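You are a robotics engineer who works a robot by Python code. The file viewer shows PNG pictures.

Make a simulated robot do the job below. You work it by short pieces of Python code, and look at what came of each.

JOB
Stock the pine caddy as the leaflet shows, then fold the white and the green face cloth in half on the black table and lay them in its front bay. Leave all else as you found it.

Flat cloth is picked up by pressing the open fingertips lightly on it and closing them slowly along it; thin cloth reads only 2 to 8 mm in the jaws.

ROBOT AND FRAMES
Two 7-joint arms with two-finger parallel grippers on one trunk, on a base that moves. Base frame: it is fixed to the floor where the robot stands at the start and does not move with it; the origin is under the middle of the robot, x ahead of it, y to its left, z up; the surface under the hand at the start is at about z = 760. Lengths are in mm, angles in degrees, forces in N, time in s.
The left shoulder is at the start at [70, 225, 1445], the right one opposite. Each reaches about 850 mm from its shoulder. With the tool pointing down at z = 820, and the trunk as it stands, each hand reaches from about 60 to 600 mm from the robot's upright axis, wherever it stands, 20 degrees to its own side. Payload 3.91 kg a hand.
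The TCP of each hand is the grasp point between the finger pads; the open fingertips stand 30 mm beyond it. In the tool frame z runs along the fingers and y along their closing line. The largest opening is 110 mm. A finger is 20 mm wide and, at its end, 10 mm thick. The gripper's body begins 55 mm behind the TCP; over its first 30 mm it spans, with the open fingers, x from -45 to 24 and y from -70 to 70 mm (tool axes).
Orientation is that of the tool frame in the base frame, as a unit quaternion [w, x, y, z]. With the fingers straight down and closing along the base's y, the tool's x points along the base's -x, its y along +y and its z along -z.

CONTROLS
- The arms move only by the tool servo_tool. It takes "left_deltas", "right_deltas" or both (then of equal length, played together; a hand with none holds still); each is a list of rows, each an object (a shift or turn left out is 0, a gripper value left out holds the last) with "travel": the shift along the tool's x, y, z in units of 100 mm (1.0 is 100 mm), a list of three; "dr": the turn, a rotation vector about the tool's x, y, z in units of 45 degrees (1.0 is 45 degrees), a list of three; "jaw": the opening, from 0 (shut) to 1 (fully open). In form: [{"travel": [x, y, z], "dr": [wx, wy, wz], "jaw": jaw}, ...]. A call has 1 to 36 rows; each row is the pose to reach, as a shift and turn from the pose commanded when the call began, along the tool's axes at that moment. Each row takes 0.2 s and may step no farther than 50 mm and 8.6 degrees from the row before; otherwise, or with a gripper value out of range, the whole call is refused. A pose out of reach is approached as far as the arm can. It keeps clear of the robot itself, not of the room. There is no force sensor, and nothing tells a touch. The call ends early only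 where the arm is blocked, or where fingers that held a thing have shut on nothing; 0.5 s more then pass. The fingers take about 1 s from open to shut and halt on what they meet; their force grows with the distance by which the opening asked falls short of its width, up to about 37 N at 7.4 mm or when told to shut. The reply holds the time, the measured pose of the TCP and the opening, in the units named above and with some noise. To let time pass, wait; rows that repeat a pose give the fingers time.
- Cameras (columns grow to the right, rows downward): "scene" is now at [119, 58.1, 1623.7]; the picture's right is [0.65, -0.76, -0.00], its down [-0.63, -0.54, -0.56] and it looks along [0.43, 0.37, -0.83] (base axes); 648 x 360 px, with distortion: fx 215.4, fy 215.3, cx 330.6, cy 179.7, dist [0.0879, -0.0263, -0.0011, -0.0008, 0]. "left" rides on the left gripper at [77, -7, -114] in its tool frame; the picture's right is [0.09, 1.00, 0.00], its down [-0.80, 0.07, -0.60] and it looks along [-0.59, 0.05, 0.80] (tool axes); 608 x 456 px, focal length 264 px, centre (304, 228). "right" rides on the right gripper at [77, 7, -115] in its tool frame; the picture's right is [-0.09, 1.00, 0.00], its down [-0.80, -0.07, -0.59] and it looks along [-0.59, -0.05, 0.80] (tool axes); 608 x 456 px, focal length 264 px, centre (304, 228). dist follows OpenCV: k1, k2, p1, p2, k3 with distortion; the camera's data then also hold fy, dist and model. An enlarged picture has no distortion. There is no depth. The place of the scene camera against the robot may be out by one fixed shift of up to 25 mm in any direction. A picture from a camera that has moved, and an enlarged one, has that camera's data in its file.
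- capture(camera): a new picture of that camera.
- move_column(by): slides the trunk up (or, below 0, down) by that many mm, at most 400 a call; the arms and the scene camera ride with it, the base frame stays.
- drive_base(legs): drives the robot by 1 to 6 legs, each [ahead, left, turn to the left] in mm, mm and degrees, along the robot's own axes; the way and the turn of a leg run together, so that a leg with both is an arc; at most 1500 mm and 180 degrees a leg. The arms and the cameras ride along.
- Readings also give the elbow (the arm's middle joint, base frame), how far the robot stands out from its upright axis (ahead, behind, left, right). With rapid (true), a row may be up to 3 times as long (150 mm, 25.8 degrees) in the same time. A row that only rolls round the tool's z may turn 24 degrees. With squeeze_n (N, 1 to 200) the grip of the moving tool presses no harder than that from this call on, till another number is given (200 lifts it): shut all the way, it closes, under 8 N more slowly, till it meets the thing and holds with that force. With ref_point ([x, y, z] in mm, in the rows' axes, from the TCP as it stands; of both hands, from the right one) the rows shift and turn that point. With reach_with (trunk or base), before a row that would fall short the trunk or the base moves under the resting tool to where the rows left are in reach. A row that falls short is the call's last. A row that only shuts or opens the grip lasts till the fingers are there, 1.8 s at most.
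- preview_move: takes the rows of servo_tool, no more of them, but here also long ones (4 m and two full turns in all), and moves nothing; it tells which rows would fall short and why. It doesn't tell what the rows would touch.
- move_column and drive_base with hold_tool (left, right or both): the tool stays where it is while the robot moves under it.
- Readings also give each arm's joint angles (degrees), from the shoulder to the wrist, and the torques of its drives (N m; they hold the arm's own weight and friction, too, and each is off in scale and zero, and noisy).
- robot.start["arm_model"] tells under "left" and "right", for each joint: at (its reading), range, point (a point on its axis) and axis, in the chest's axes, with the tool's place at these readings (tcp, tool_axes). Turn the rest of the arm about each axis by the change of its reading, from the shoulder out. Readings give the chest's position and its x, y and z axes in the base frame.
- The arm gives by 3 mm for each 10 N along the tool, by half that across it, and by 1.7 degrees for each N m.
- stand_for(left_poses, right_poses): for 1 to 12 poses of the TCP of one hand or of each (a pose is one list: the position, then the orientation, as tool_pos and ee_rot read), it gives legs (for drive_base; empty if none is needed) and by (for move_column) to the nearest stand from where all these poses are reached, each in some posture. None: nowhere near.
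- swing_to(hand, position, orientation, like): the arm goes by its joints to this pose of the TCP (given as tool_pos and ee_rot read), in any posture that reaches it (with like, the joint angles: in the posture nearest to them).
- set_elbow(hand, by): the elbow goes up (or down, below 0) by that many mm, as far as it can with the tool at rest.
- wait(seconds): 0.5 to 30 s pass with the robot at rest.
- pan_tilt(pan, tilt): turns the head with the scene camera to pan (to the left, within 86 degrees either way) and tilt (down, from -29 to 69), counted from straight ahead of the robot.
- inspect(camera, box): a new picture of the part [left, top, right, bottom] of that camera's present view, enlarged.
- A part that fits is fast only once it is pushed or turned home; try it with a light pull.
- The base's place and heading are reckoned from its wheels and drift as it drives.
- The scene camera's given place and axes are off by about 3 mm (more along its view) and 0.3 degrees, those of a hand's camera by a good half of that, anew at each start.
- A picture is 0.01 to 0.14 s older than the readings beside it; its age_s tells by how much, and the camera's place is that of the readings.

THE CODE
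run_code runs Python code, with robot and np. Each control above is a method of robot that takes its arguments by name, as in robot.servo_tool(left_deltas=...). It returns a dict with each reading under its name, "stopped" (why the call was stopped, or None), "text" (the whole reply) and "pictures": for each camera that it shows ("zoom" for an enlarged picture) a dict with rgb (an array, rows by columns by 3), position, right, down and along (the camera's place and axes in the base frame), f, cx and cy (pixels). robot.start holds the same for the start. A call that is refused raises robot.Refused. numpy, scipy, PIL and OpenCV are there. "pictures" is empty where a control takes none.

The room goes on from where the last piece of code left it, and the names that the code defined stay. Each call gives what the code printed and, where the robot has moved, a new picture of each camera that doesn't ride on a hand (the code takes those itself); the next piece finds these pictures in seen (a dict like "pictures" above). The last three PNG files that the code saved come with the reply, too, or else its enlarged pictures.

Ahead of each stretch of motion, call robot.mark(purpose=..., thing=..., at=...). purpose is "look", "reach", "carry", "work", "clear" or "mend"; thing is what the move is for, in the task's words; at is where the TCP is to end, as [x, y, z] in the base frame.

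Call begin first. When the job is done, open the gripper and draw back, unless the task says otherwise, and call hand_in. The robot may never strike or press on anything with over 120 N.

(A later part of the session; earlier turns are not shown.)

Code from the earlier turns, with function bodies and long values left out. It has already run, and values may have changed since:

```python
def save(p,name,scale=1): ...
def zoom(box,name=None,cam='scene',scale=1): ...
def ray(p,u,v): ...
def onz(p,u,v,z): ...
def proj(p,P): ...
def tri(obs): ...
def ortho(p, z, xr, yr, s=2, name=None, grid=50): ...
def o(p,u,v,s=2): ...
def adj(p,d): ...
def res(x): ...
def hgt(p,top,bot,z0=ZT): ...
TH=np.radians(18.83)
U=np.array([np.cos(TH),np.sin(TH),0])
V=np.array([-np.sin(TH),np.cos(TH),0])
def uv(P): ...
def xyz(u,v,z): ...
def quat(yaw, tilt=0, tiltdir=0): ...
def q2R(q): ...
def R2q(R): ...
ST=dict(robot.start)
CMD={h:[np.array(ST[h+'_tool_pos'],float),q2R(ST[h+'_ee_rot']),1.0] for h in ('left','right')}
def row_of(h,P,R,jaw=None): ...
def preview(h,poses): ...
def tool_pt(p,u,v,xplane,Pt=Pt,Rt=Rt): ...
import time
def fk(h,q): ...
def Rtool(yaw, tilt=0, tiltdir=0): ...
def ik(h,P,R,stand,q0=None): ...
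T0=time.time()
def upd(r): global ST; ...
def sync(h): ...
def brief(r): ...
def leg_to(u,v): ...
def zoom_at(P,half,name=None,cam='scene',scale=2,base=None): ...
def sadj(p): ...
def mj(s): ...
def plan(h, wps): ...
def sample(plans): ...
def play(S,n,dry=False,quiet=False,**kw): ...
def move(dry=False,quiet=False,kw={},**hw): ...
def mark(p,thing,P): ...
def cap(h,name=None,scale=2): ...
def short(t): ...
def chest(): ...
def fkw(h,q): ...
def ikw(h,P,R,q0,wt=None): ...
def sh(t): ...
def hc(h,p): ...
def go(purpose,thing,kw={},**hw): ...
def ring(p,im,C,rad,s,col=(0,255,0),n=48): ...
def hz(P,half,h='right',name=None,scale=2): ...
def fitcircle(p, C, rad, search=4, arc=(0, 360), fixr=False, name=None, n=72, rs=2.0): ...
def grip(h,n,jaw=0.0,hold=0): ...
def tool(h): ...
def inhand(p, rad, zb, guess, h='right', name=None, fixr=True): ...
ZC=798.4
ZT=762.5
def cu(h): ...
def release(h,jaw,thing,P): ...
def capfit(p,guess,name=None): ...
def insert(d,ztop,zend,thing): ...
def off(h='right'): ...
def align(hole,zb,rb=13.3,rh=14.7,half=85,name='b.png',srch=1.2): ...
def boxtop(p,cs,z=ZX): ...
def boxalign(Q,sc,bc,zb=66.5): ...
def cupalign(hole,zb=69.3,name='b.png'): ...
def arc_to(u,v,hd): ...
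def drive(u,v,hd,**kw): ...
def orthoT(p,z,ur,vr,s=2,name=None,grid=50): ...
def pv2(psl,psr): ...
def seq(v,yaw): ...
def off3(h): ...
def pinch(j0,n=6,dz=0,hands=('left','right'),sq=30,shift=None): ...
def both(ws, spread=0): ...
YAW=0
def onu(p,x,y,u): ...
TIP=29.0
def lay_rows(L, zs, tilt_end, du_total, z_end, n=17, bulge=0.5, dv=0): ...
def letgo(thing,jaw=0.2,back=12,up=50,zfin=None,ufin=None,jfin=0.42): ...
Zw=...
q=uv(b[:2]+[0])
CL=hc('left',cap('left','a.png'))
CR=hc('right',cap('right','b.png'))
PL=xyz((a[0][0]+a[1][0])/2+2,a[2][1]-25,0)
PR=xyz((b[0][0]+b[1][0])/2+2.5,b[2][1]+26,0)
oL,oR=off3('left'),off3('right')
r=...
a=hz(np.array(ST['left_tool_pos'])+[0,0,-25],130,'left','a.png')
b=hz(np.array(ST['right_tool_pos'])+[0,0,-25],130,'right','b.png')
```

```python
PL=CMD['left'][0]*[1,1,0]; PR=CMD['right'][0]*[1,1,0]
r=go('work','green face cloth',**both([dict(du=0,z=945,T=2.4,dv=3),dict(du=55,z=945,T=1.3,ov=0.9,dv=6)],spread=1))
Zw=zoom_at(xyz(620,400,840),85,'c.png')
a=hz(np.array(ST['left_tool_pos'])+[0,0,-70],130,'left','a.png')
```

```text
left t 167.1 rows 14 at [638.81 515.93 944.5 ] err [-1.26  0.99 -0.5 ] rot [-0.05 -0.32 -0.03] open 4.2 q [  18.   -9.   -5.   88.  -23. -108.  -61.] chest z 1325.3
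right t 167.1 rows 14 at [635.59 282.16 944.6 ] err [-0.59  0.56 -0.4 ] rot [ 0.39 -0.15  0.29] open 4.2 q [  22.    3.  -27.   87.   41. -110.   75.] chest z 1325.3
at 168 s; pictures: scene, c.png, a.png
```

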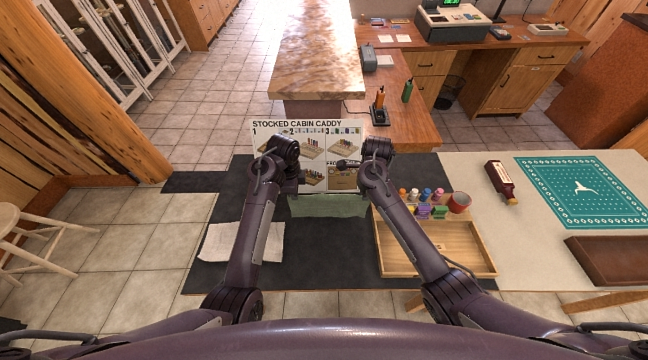

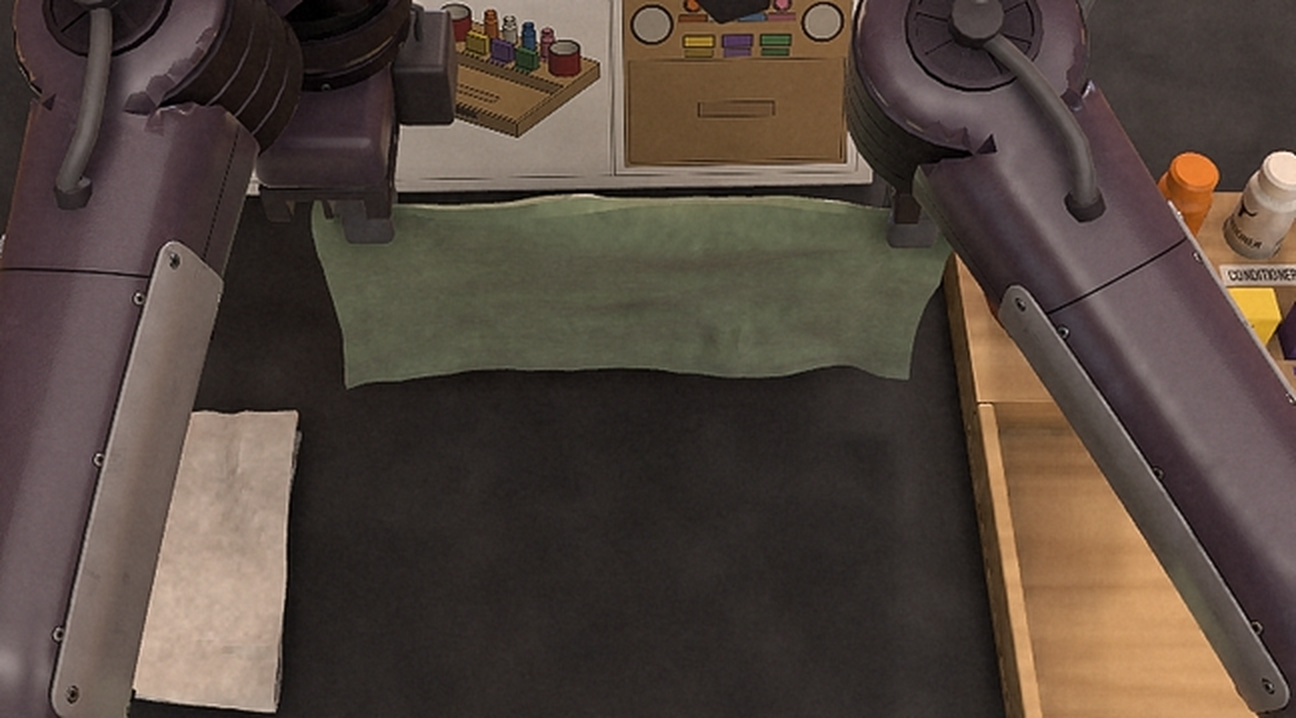

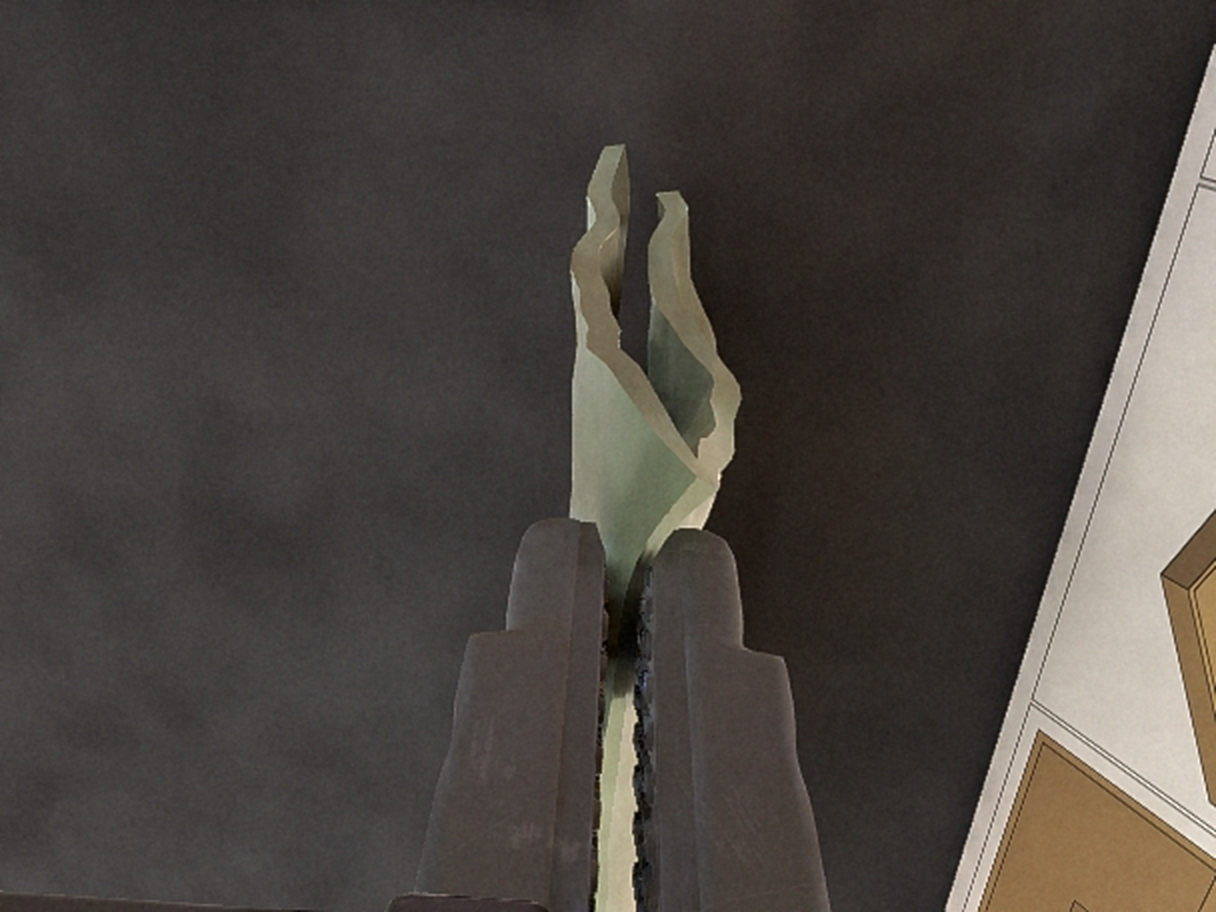

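```python
S,n=lay_rows(130,ZT,30,146,ZT+13,dv=1)
t=play(S,n,dry=True); print(t[:300])
if 'short' not in t:
    mark('work','green face cloth',S['right'][-1][0])
    r=play(S,n)
    Zw=zoom_at(xyz(570,400,775),80,'c.png')
    a=hc('left',cap('left','a.png')); b=hc('right',cap('right','b.png'))
```

```text
every row is in reach
left t 173.4 rows 17 at [479.46 516.17 799.  ] err [-0.11  0.24 -1.61] rot [-0.19 -0.05  0.08] open 4.2 q [  4.  40. -65. 106.  19. -60. -36.] chest z 1325.3
right t 173.4 rows 17 at [475.11 283.42 800.2 ] err [-0.57  0.82 -0.41] rot [0.28 0.05 0.28] open 4.2 q [-30.  -1. -21. 107.  27. -46.  80.] chest z 1325.3
at 173 s; pictures: scene, c.png, a.png, b.png
```

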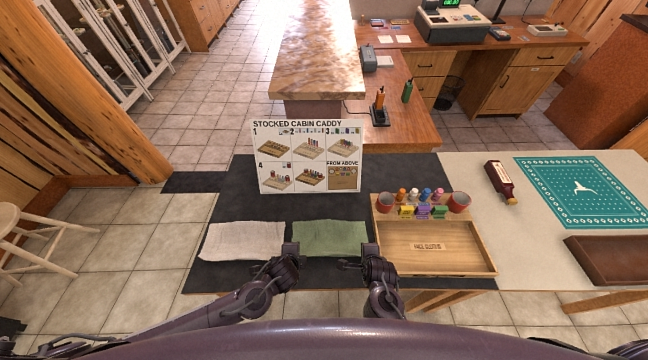

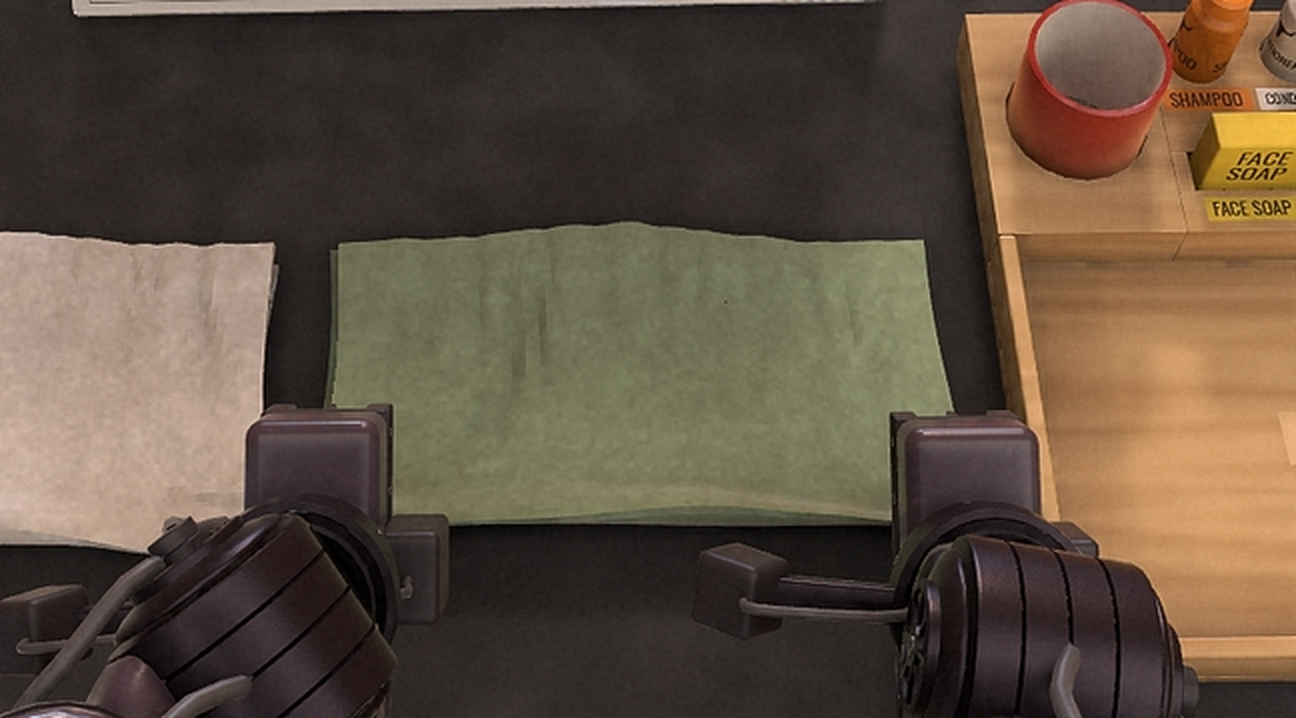

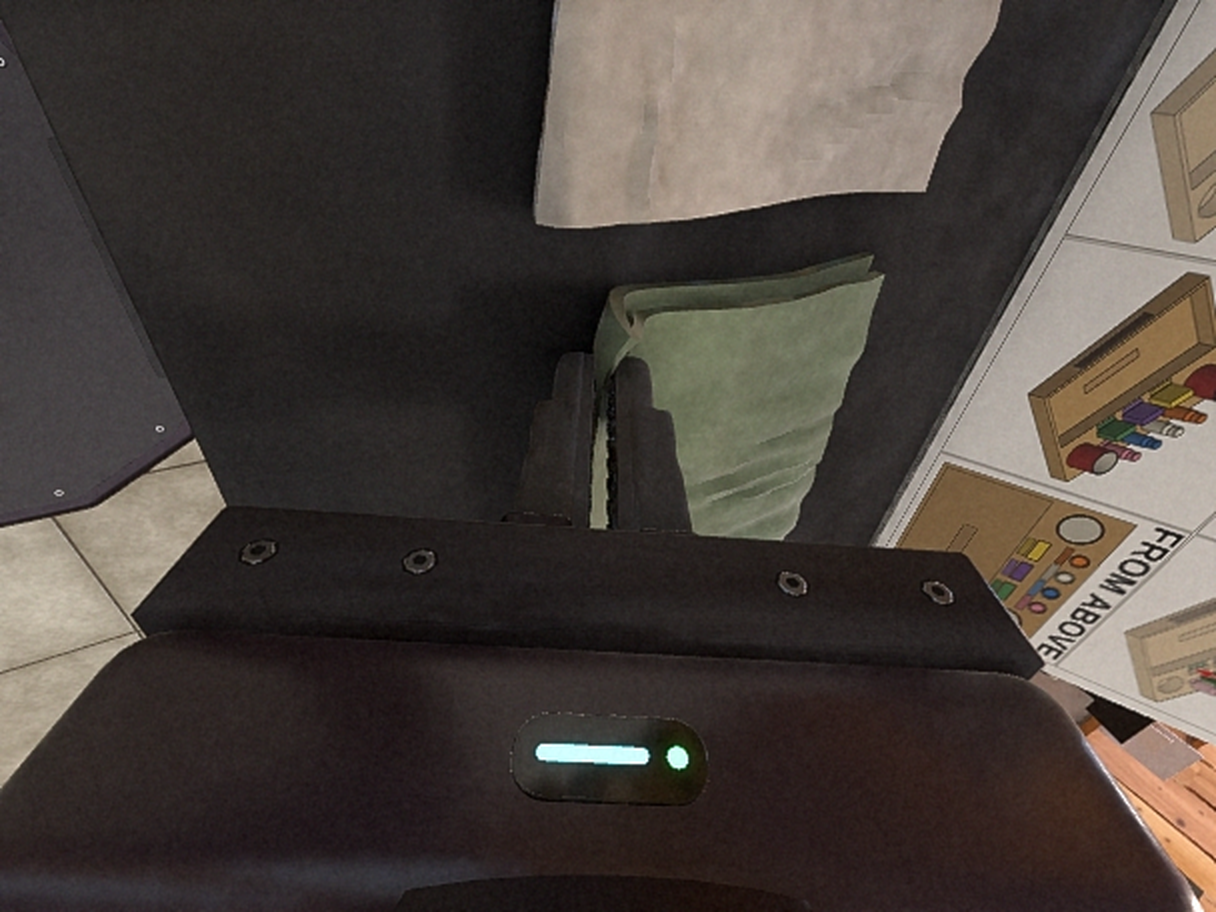

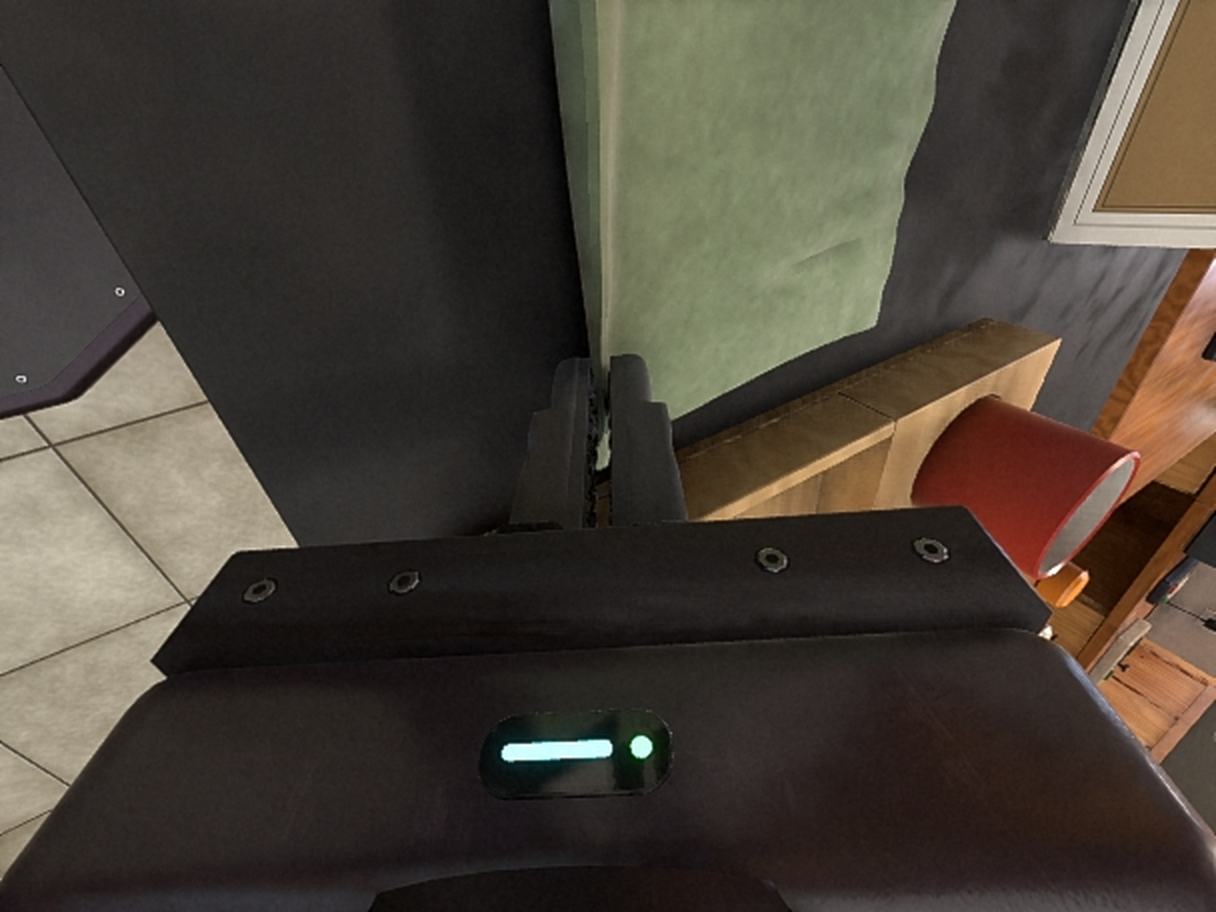

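```python
def seq2(v): 
    return [(xyz(455,v,845),Rtool(-90,30,0)),(xyz(487,v,850),Rtool(-90)),(xyz(487,v,792),Rtool(-90)),(xyz(540,v,900),Rtool(-90)),(xyz(590,v,975),Rtool(-90)),(xyz(590,v,930),Rtool(-90)),(xyz(520,v,880),Rtool(-90,10,0)),(xyz(455,v,812),Rtool(-90,20,0)),(xyz(455,v,870),Rtool(-90,20,0))]
t=pv2(seq2(516),seq2(283)); print(t[:600])
r=letgo('green face cloth',back=25,up=45,ufin=487,zfin=850,jfin=0.38)
if r:
    GL=hc('left',cap('left','a.png')); GR=hc('right',cap('right','b.png'))
    Zw=zoom_at(xyz(560,550,775),130,'c.png')
```

```text
every row is in reach
left t 177.1 rows 15 at [486.11 516.76 848.7 ] err [-0.89  0.82 -1.3 ] rot [-0.6  -0.15 -0.28] open 42.1 q [-11.  -0. -12. 106. -24. -95. -54.] chest z 1325.2
right t 177.1 rows 15 at [485.79 282.53 849.3 ] err [-1.21 -0.07 -0.7 ] rot [ 0.27 -0.37  0.13] open 42.1 q [ -2.  10. -37. 102.  60. -98.  68.] chest z 1325.2
at 177 s; pictures: scene, a.png, b.png, c.png
```

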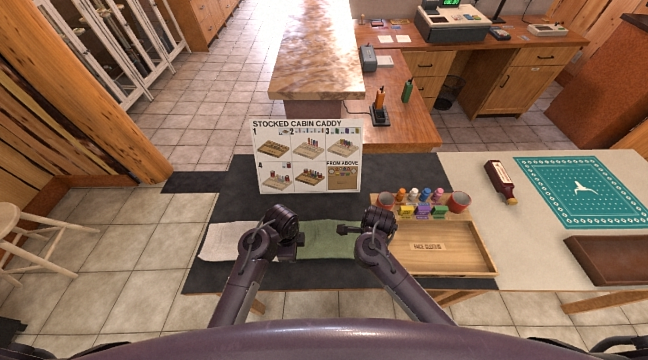

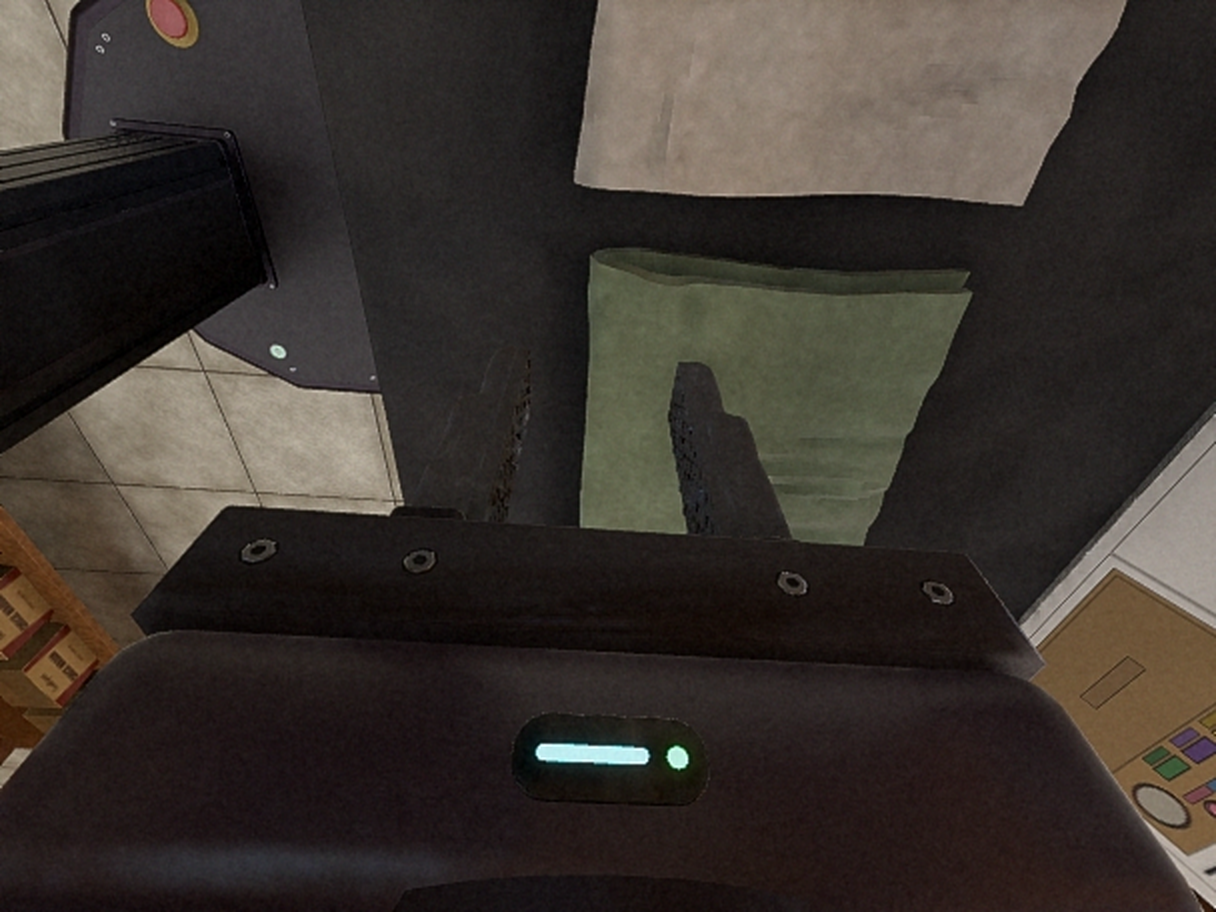

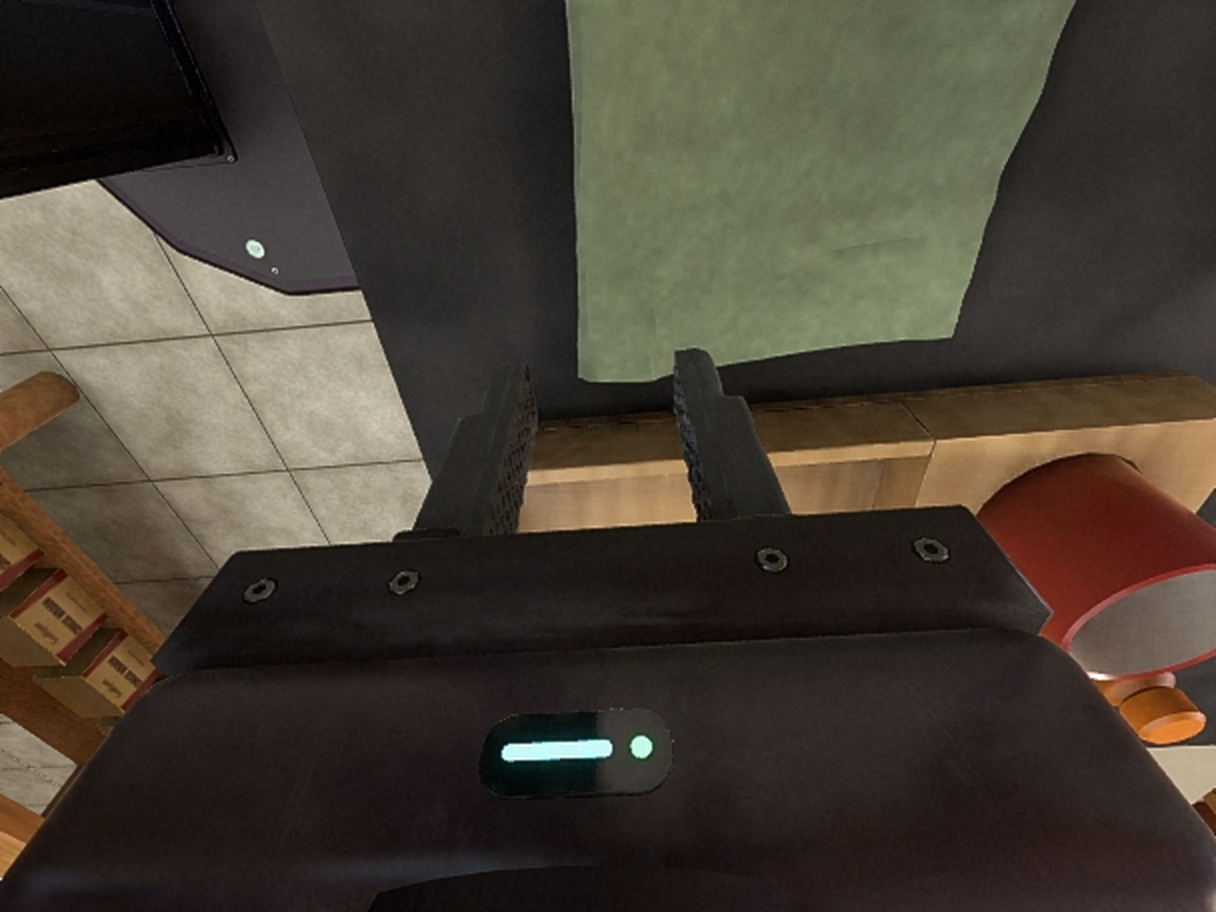

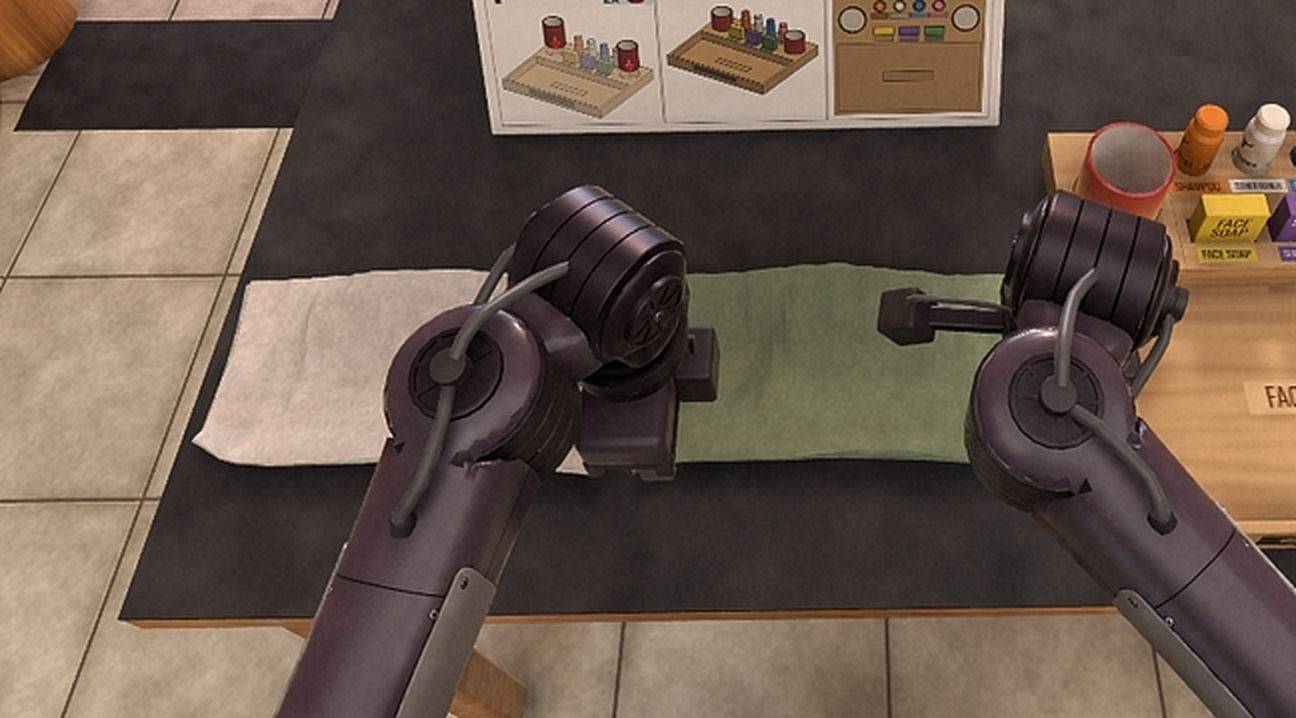

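```python
print('green',[uv(onz(GL,x/2,y/2,769)) for x,y in [(590,262),(972,293),(587,340)]],[uv(onz(GR,x/2,y/2,769)) for x,y in [(579,380),(953,337),(578,300)]])
b=ST['robot x, y, heading']; q=uv(b[:2]+[0])
mark('reach','folded white face cloth',CMD['right'][0]+303*V)
r=drive(q[0]-3,q[1]+303,b[2]-np.degrees(TH)); brief(r)
CL=hc('left',cap('left','a.png')); CR=hc('right',cap('right','b.png'))
ZLw=hz(xyz(500,825,770),90,'left','c.png')
```

```text
green [array([482.7 , 535.52, 769.  ]), array([622.91, 536.16, 769.  ]), array([483.44, 505.84, 769.  ])] [array([473.84, 257.13, 769.  ]), array([621.39, 262.69, 769.  ]), array([477.41, 290.28, 769.  ])]
drive t 179.4 None [111.2  708.11   0.  ] 0.2700000000000031
t 179.4 stopped None base [-123.3, 706.1, 19.1] chest [-120.5, 704.9, 1325.2]
  left [484.04 822.38 848.9 ] open 42.1 q [-11.3, -0.1, -12.2, 106.0, -24.3, -95.0, -54.0]
  right [484.35 588.15 849.  ] open 42.1 q [-2.1, 10.0, -36.9, 102.2, 60.2, -97.6, 67.4]
at 179 s; pictures: scene, a.png, b.png, c.png
```

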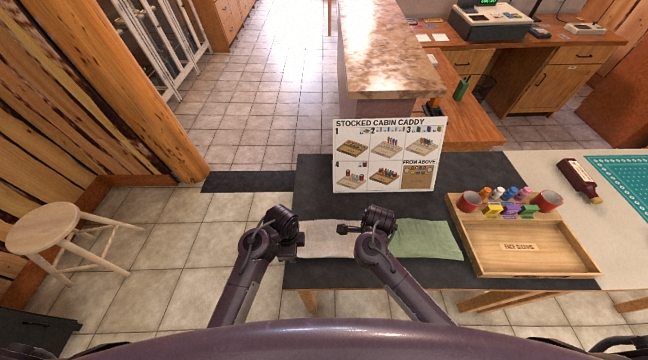

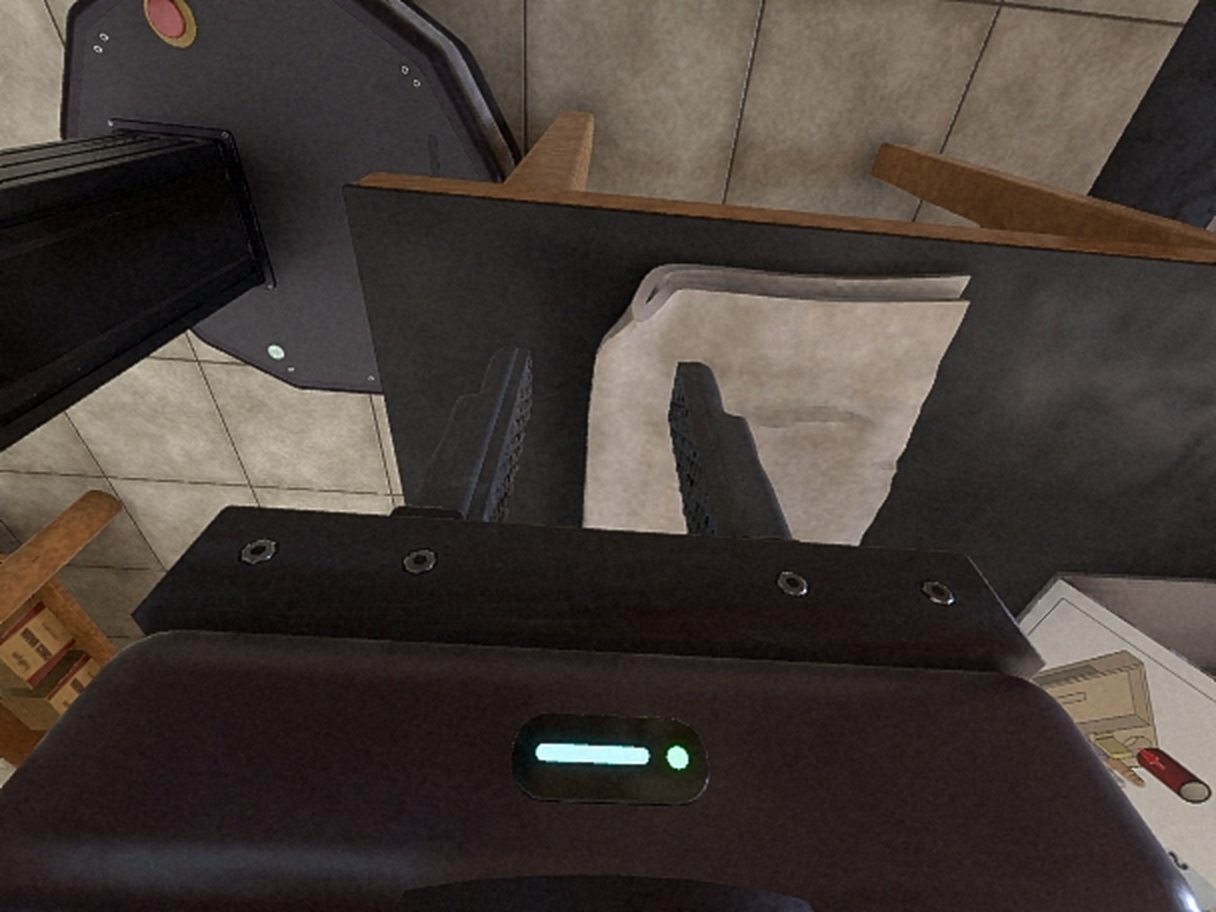

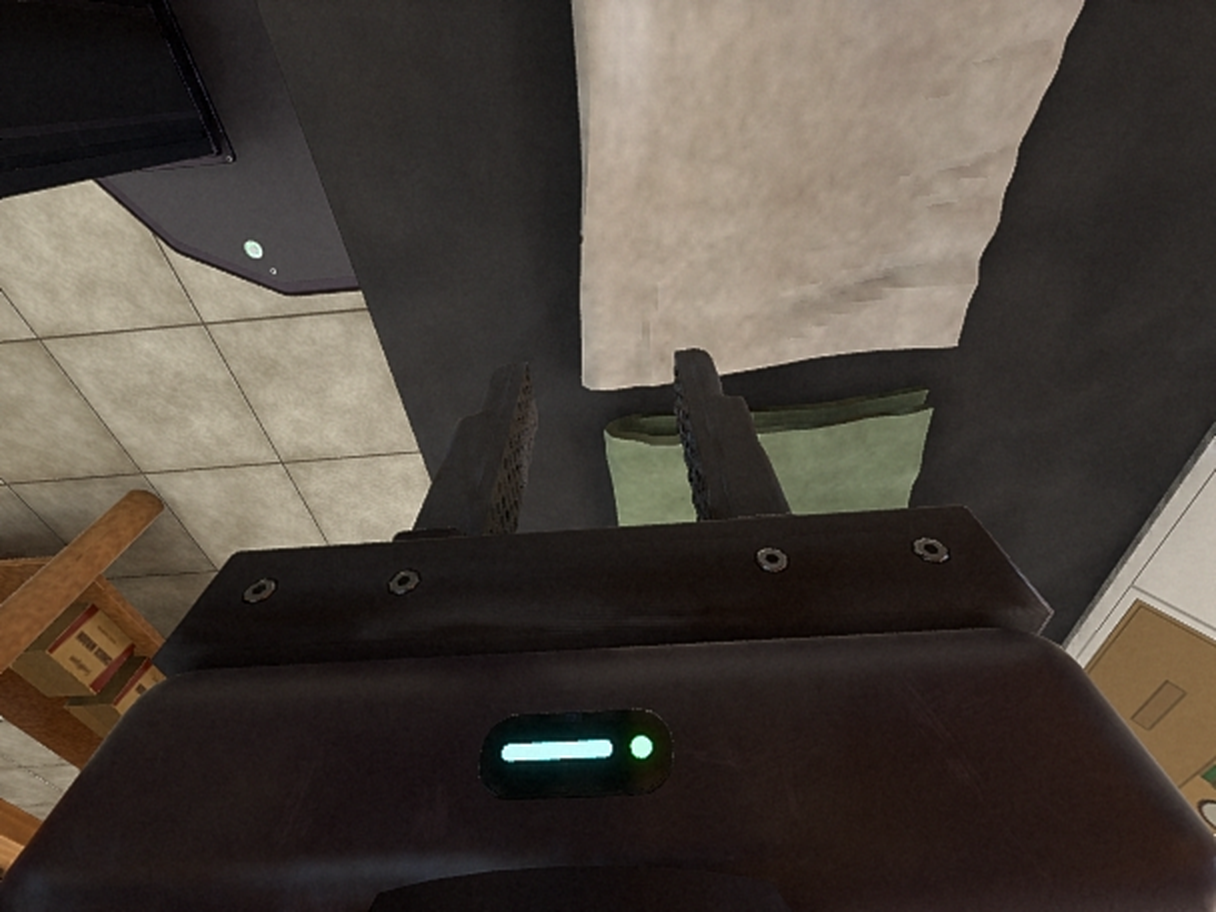

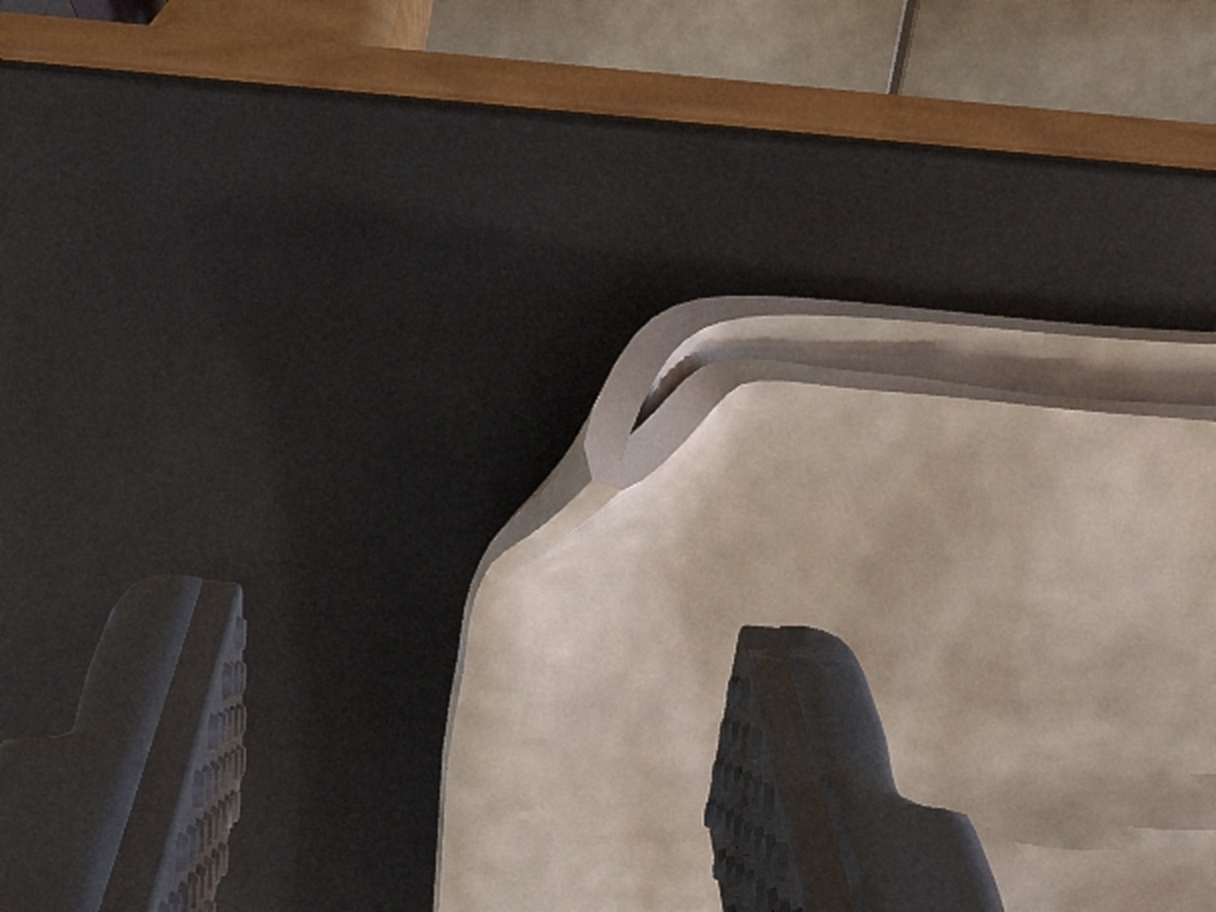

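```python
eL=np.array([uv(onz(CL,x/2,y/2,768)) for x,y in [(597,350),(591,385),(588,420),(585,480)]]); eR=np.array([uv(onz(CR,x/2,y/2,768)) for x,y in [(583,385),(581,330),(581,280),(580,200)]])
print(eL,eR,'far',uv(onz(CL,969/2,276/2,765)),uv(onz(CL,970/2,301/2,771)),uv(onz(CR,958/2,346/2,771)))
TP=8; Rp=Rtool(-90,TP,0)
def edge_pose(uedge,v,d=22,op=30,zfar=765.8):
    far=xyz(uedge+d,v,zfar)          # inner edge of the far fingertip
    return far-Rp[:,1]*op/2-Rp[:,2]*TIP
print(uv(Rp[:,1]))
vL,vR=808,590
uL=np.interp(vL,eL[::-1,1],eL[::-1,0]); uR=np.interp(vR,eR[:,1],eR[:,0])
oL,oR=off3('left'),off3('right')
TL=edge_pose(uL,vL)+oL*[1,1,0.5]; TR=edge_pose(uR,vR)+oR*[1,1,0.5]; print(uv(TL),uv(TR))
r=go('reach','folded white face cloth',left=[dict(P=TL+[0,0,14],R=Rp,jaw=30/110,T=1.0),dict(P=TL,T=0.8,ov=0.2)],right=[dict(P=TR+[0,0,14],R=Rp,jaw=30/110,T=1.0),dict(P=TR,T=0.8,ov=0.2)])
print(ST['left_joint torques'],ST['right_joint torques'])
a=hz(np.array(ST['left_tool_pos'])+[0,0,-25],100,'left','a.png'); b=hz(np.array(ST['right_tool_pos'])+[0,0,-25],100,'right','b.png')
```

```text
[[485.65 807.16 768.  ]
 [484.32 791.29 768.  ]
 [484.17 774.03 768.  ]
 [484.87 740.38 768.  ]] [[473.77 560.24 768.  ]
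 [475.7  584.09 768.  ]
 [477.91 603.17 768.  ]
 [480.64 629.69 768.  ]] far [620.01 846.75 765.  ] [620.64 839.6  771.  ] [621.49 565.82 771.  ]
[ 0.99 -0.    0.14]
[489.65 807.17 793.08] [480.7  590.07 792.78]
left t 181.3 rows 8 at [489.11 809.98 793.6 ] err [-0.54  2.81  0.52] rot [-0.73 -0.42 -0.12] open 30.2 q [ -9.  12. -26.  99. -18. -77. -44.] chest z 1325.4
right t 181.3 rows 8 at [480.08 592.67 793.9 ] err [-0.62  2.6   1.12] rot [ 0.07 -0.4   0.19] open 31.2 q [-15.  -6. -22.  98.  50. -72.  60.] chest z 1325.4
[3.1, -0.92, 0.06, 9.69, 0.18, -0.03, 0.1] [2.65, -4.29, -1.87, 6.52, -0.22, -0.22, 0.0]
at 181 s; pictures: scene, a.png, b.png
```

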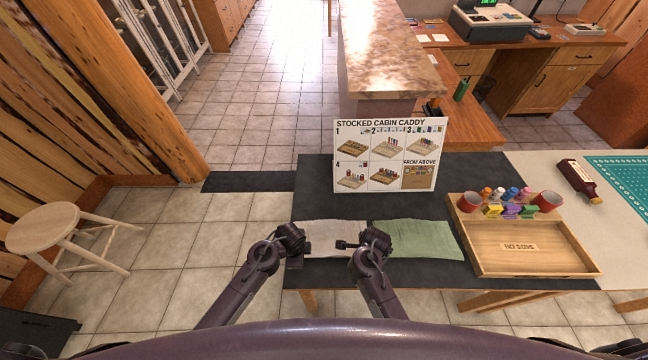

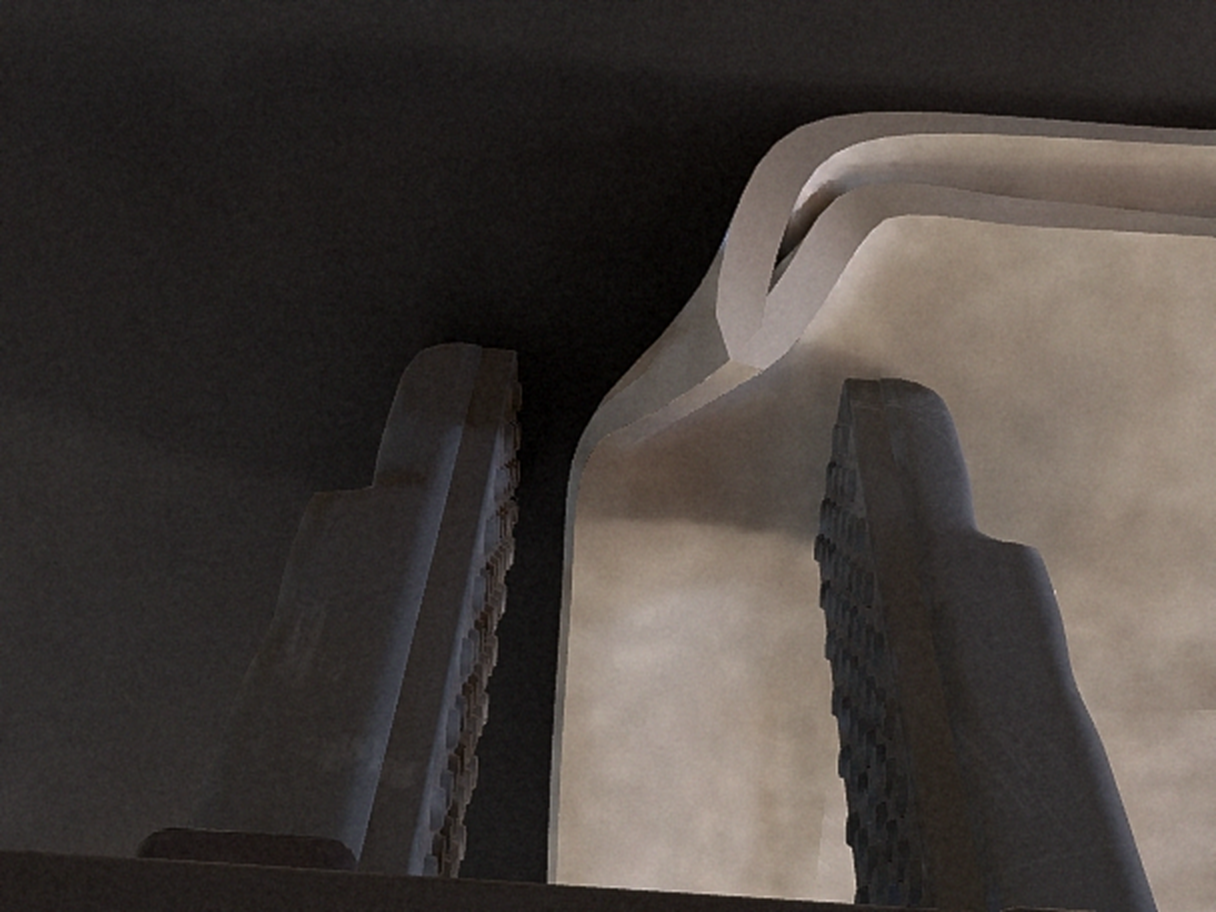

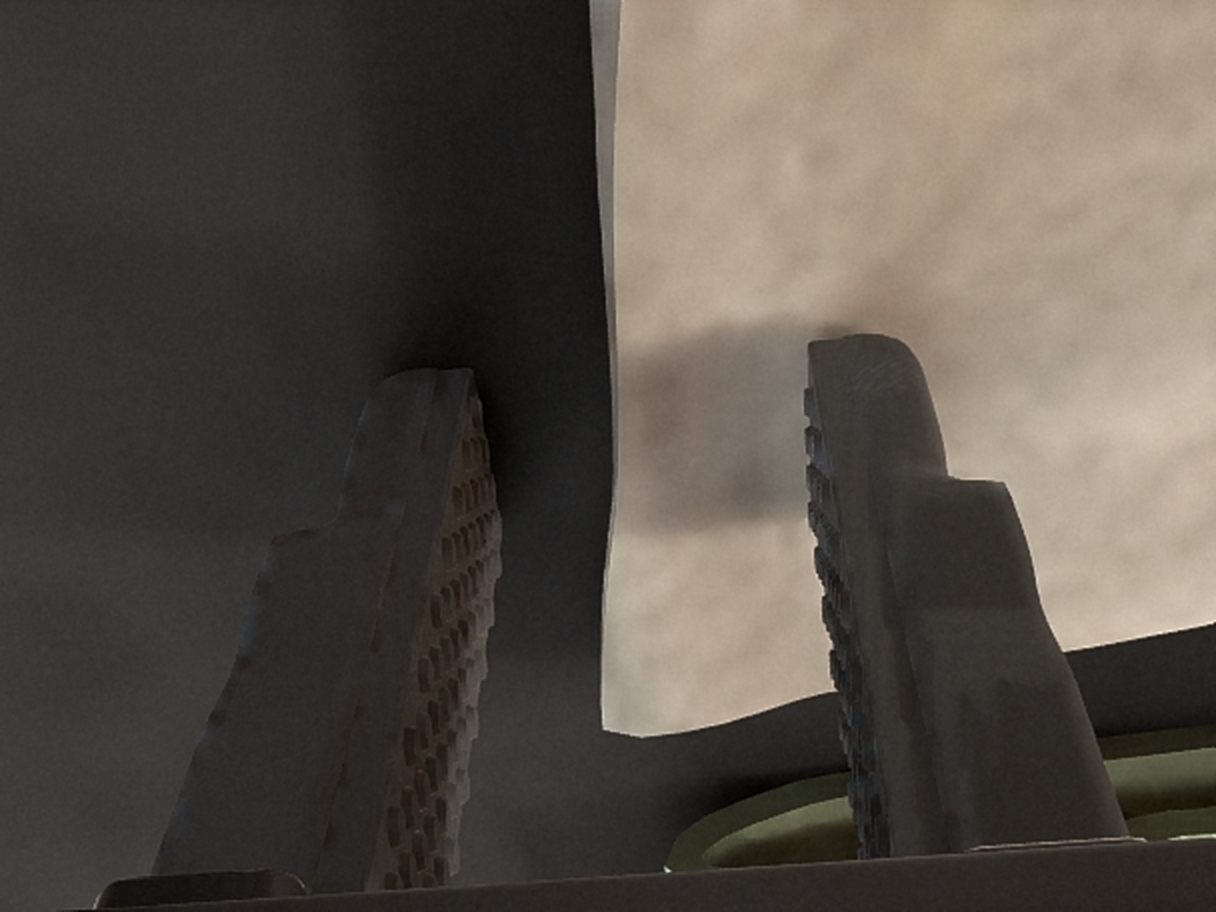

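```python
def scoop(op=30,n=7,adv=12.0,dz=-0.8):
    S={}
    for h in ('left','right'):
        P,R,_=CMD[h]; s=[]
        for i in range(n+3):
            f=min(1,(i+1)/n); g=np.clip(i/(n-1),0,1)
            s.append((P+[0,0,dz]+U*adv*g,R,op/110*(1-f)))
        S[h]=s
    return play(S,n+3,squeeze_n=30)
mark('reach','folded white face cloth',CMD['right'][0]+12*U)
r=scoop()
a=hz(np.array(ST['left_tool_pos'])+[0,0,-25],130,'left','a.png'); b=hz(np.array(ST['right_tool_pos'])+[0,0,-25],130,'right','b.png')
CL=hc('left',cap('left','c.png'))
```

```text
left t 183.8 rows 10 at [498.84 809.41 796.7 ] err [-2.81  2.24  4.42] rot [-0.76 -0.17 -0.28] open 4.7 q [ -7.  11. -24.  97. -20. -78. -45.] chest z 1325.3
right t 183.8 rows 10 at [489.1  593.08 794.9 ] err [-3.6   3.01  2.92] rot [-0.05 -0.21  0.09] open 4.4 q [-12.  -6. -22.  96.  50. -73.  60.] chest z 1325.3
at 184 s; pictures: scene, a.png, b.png, c.png
```

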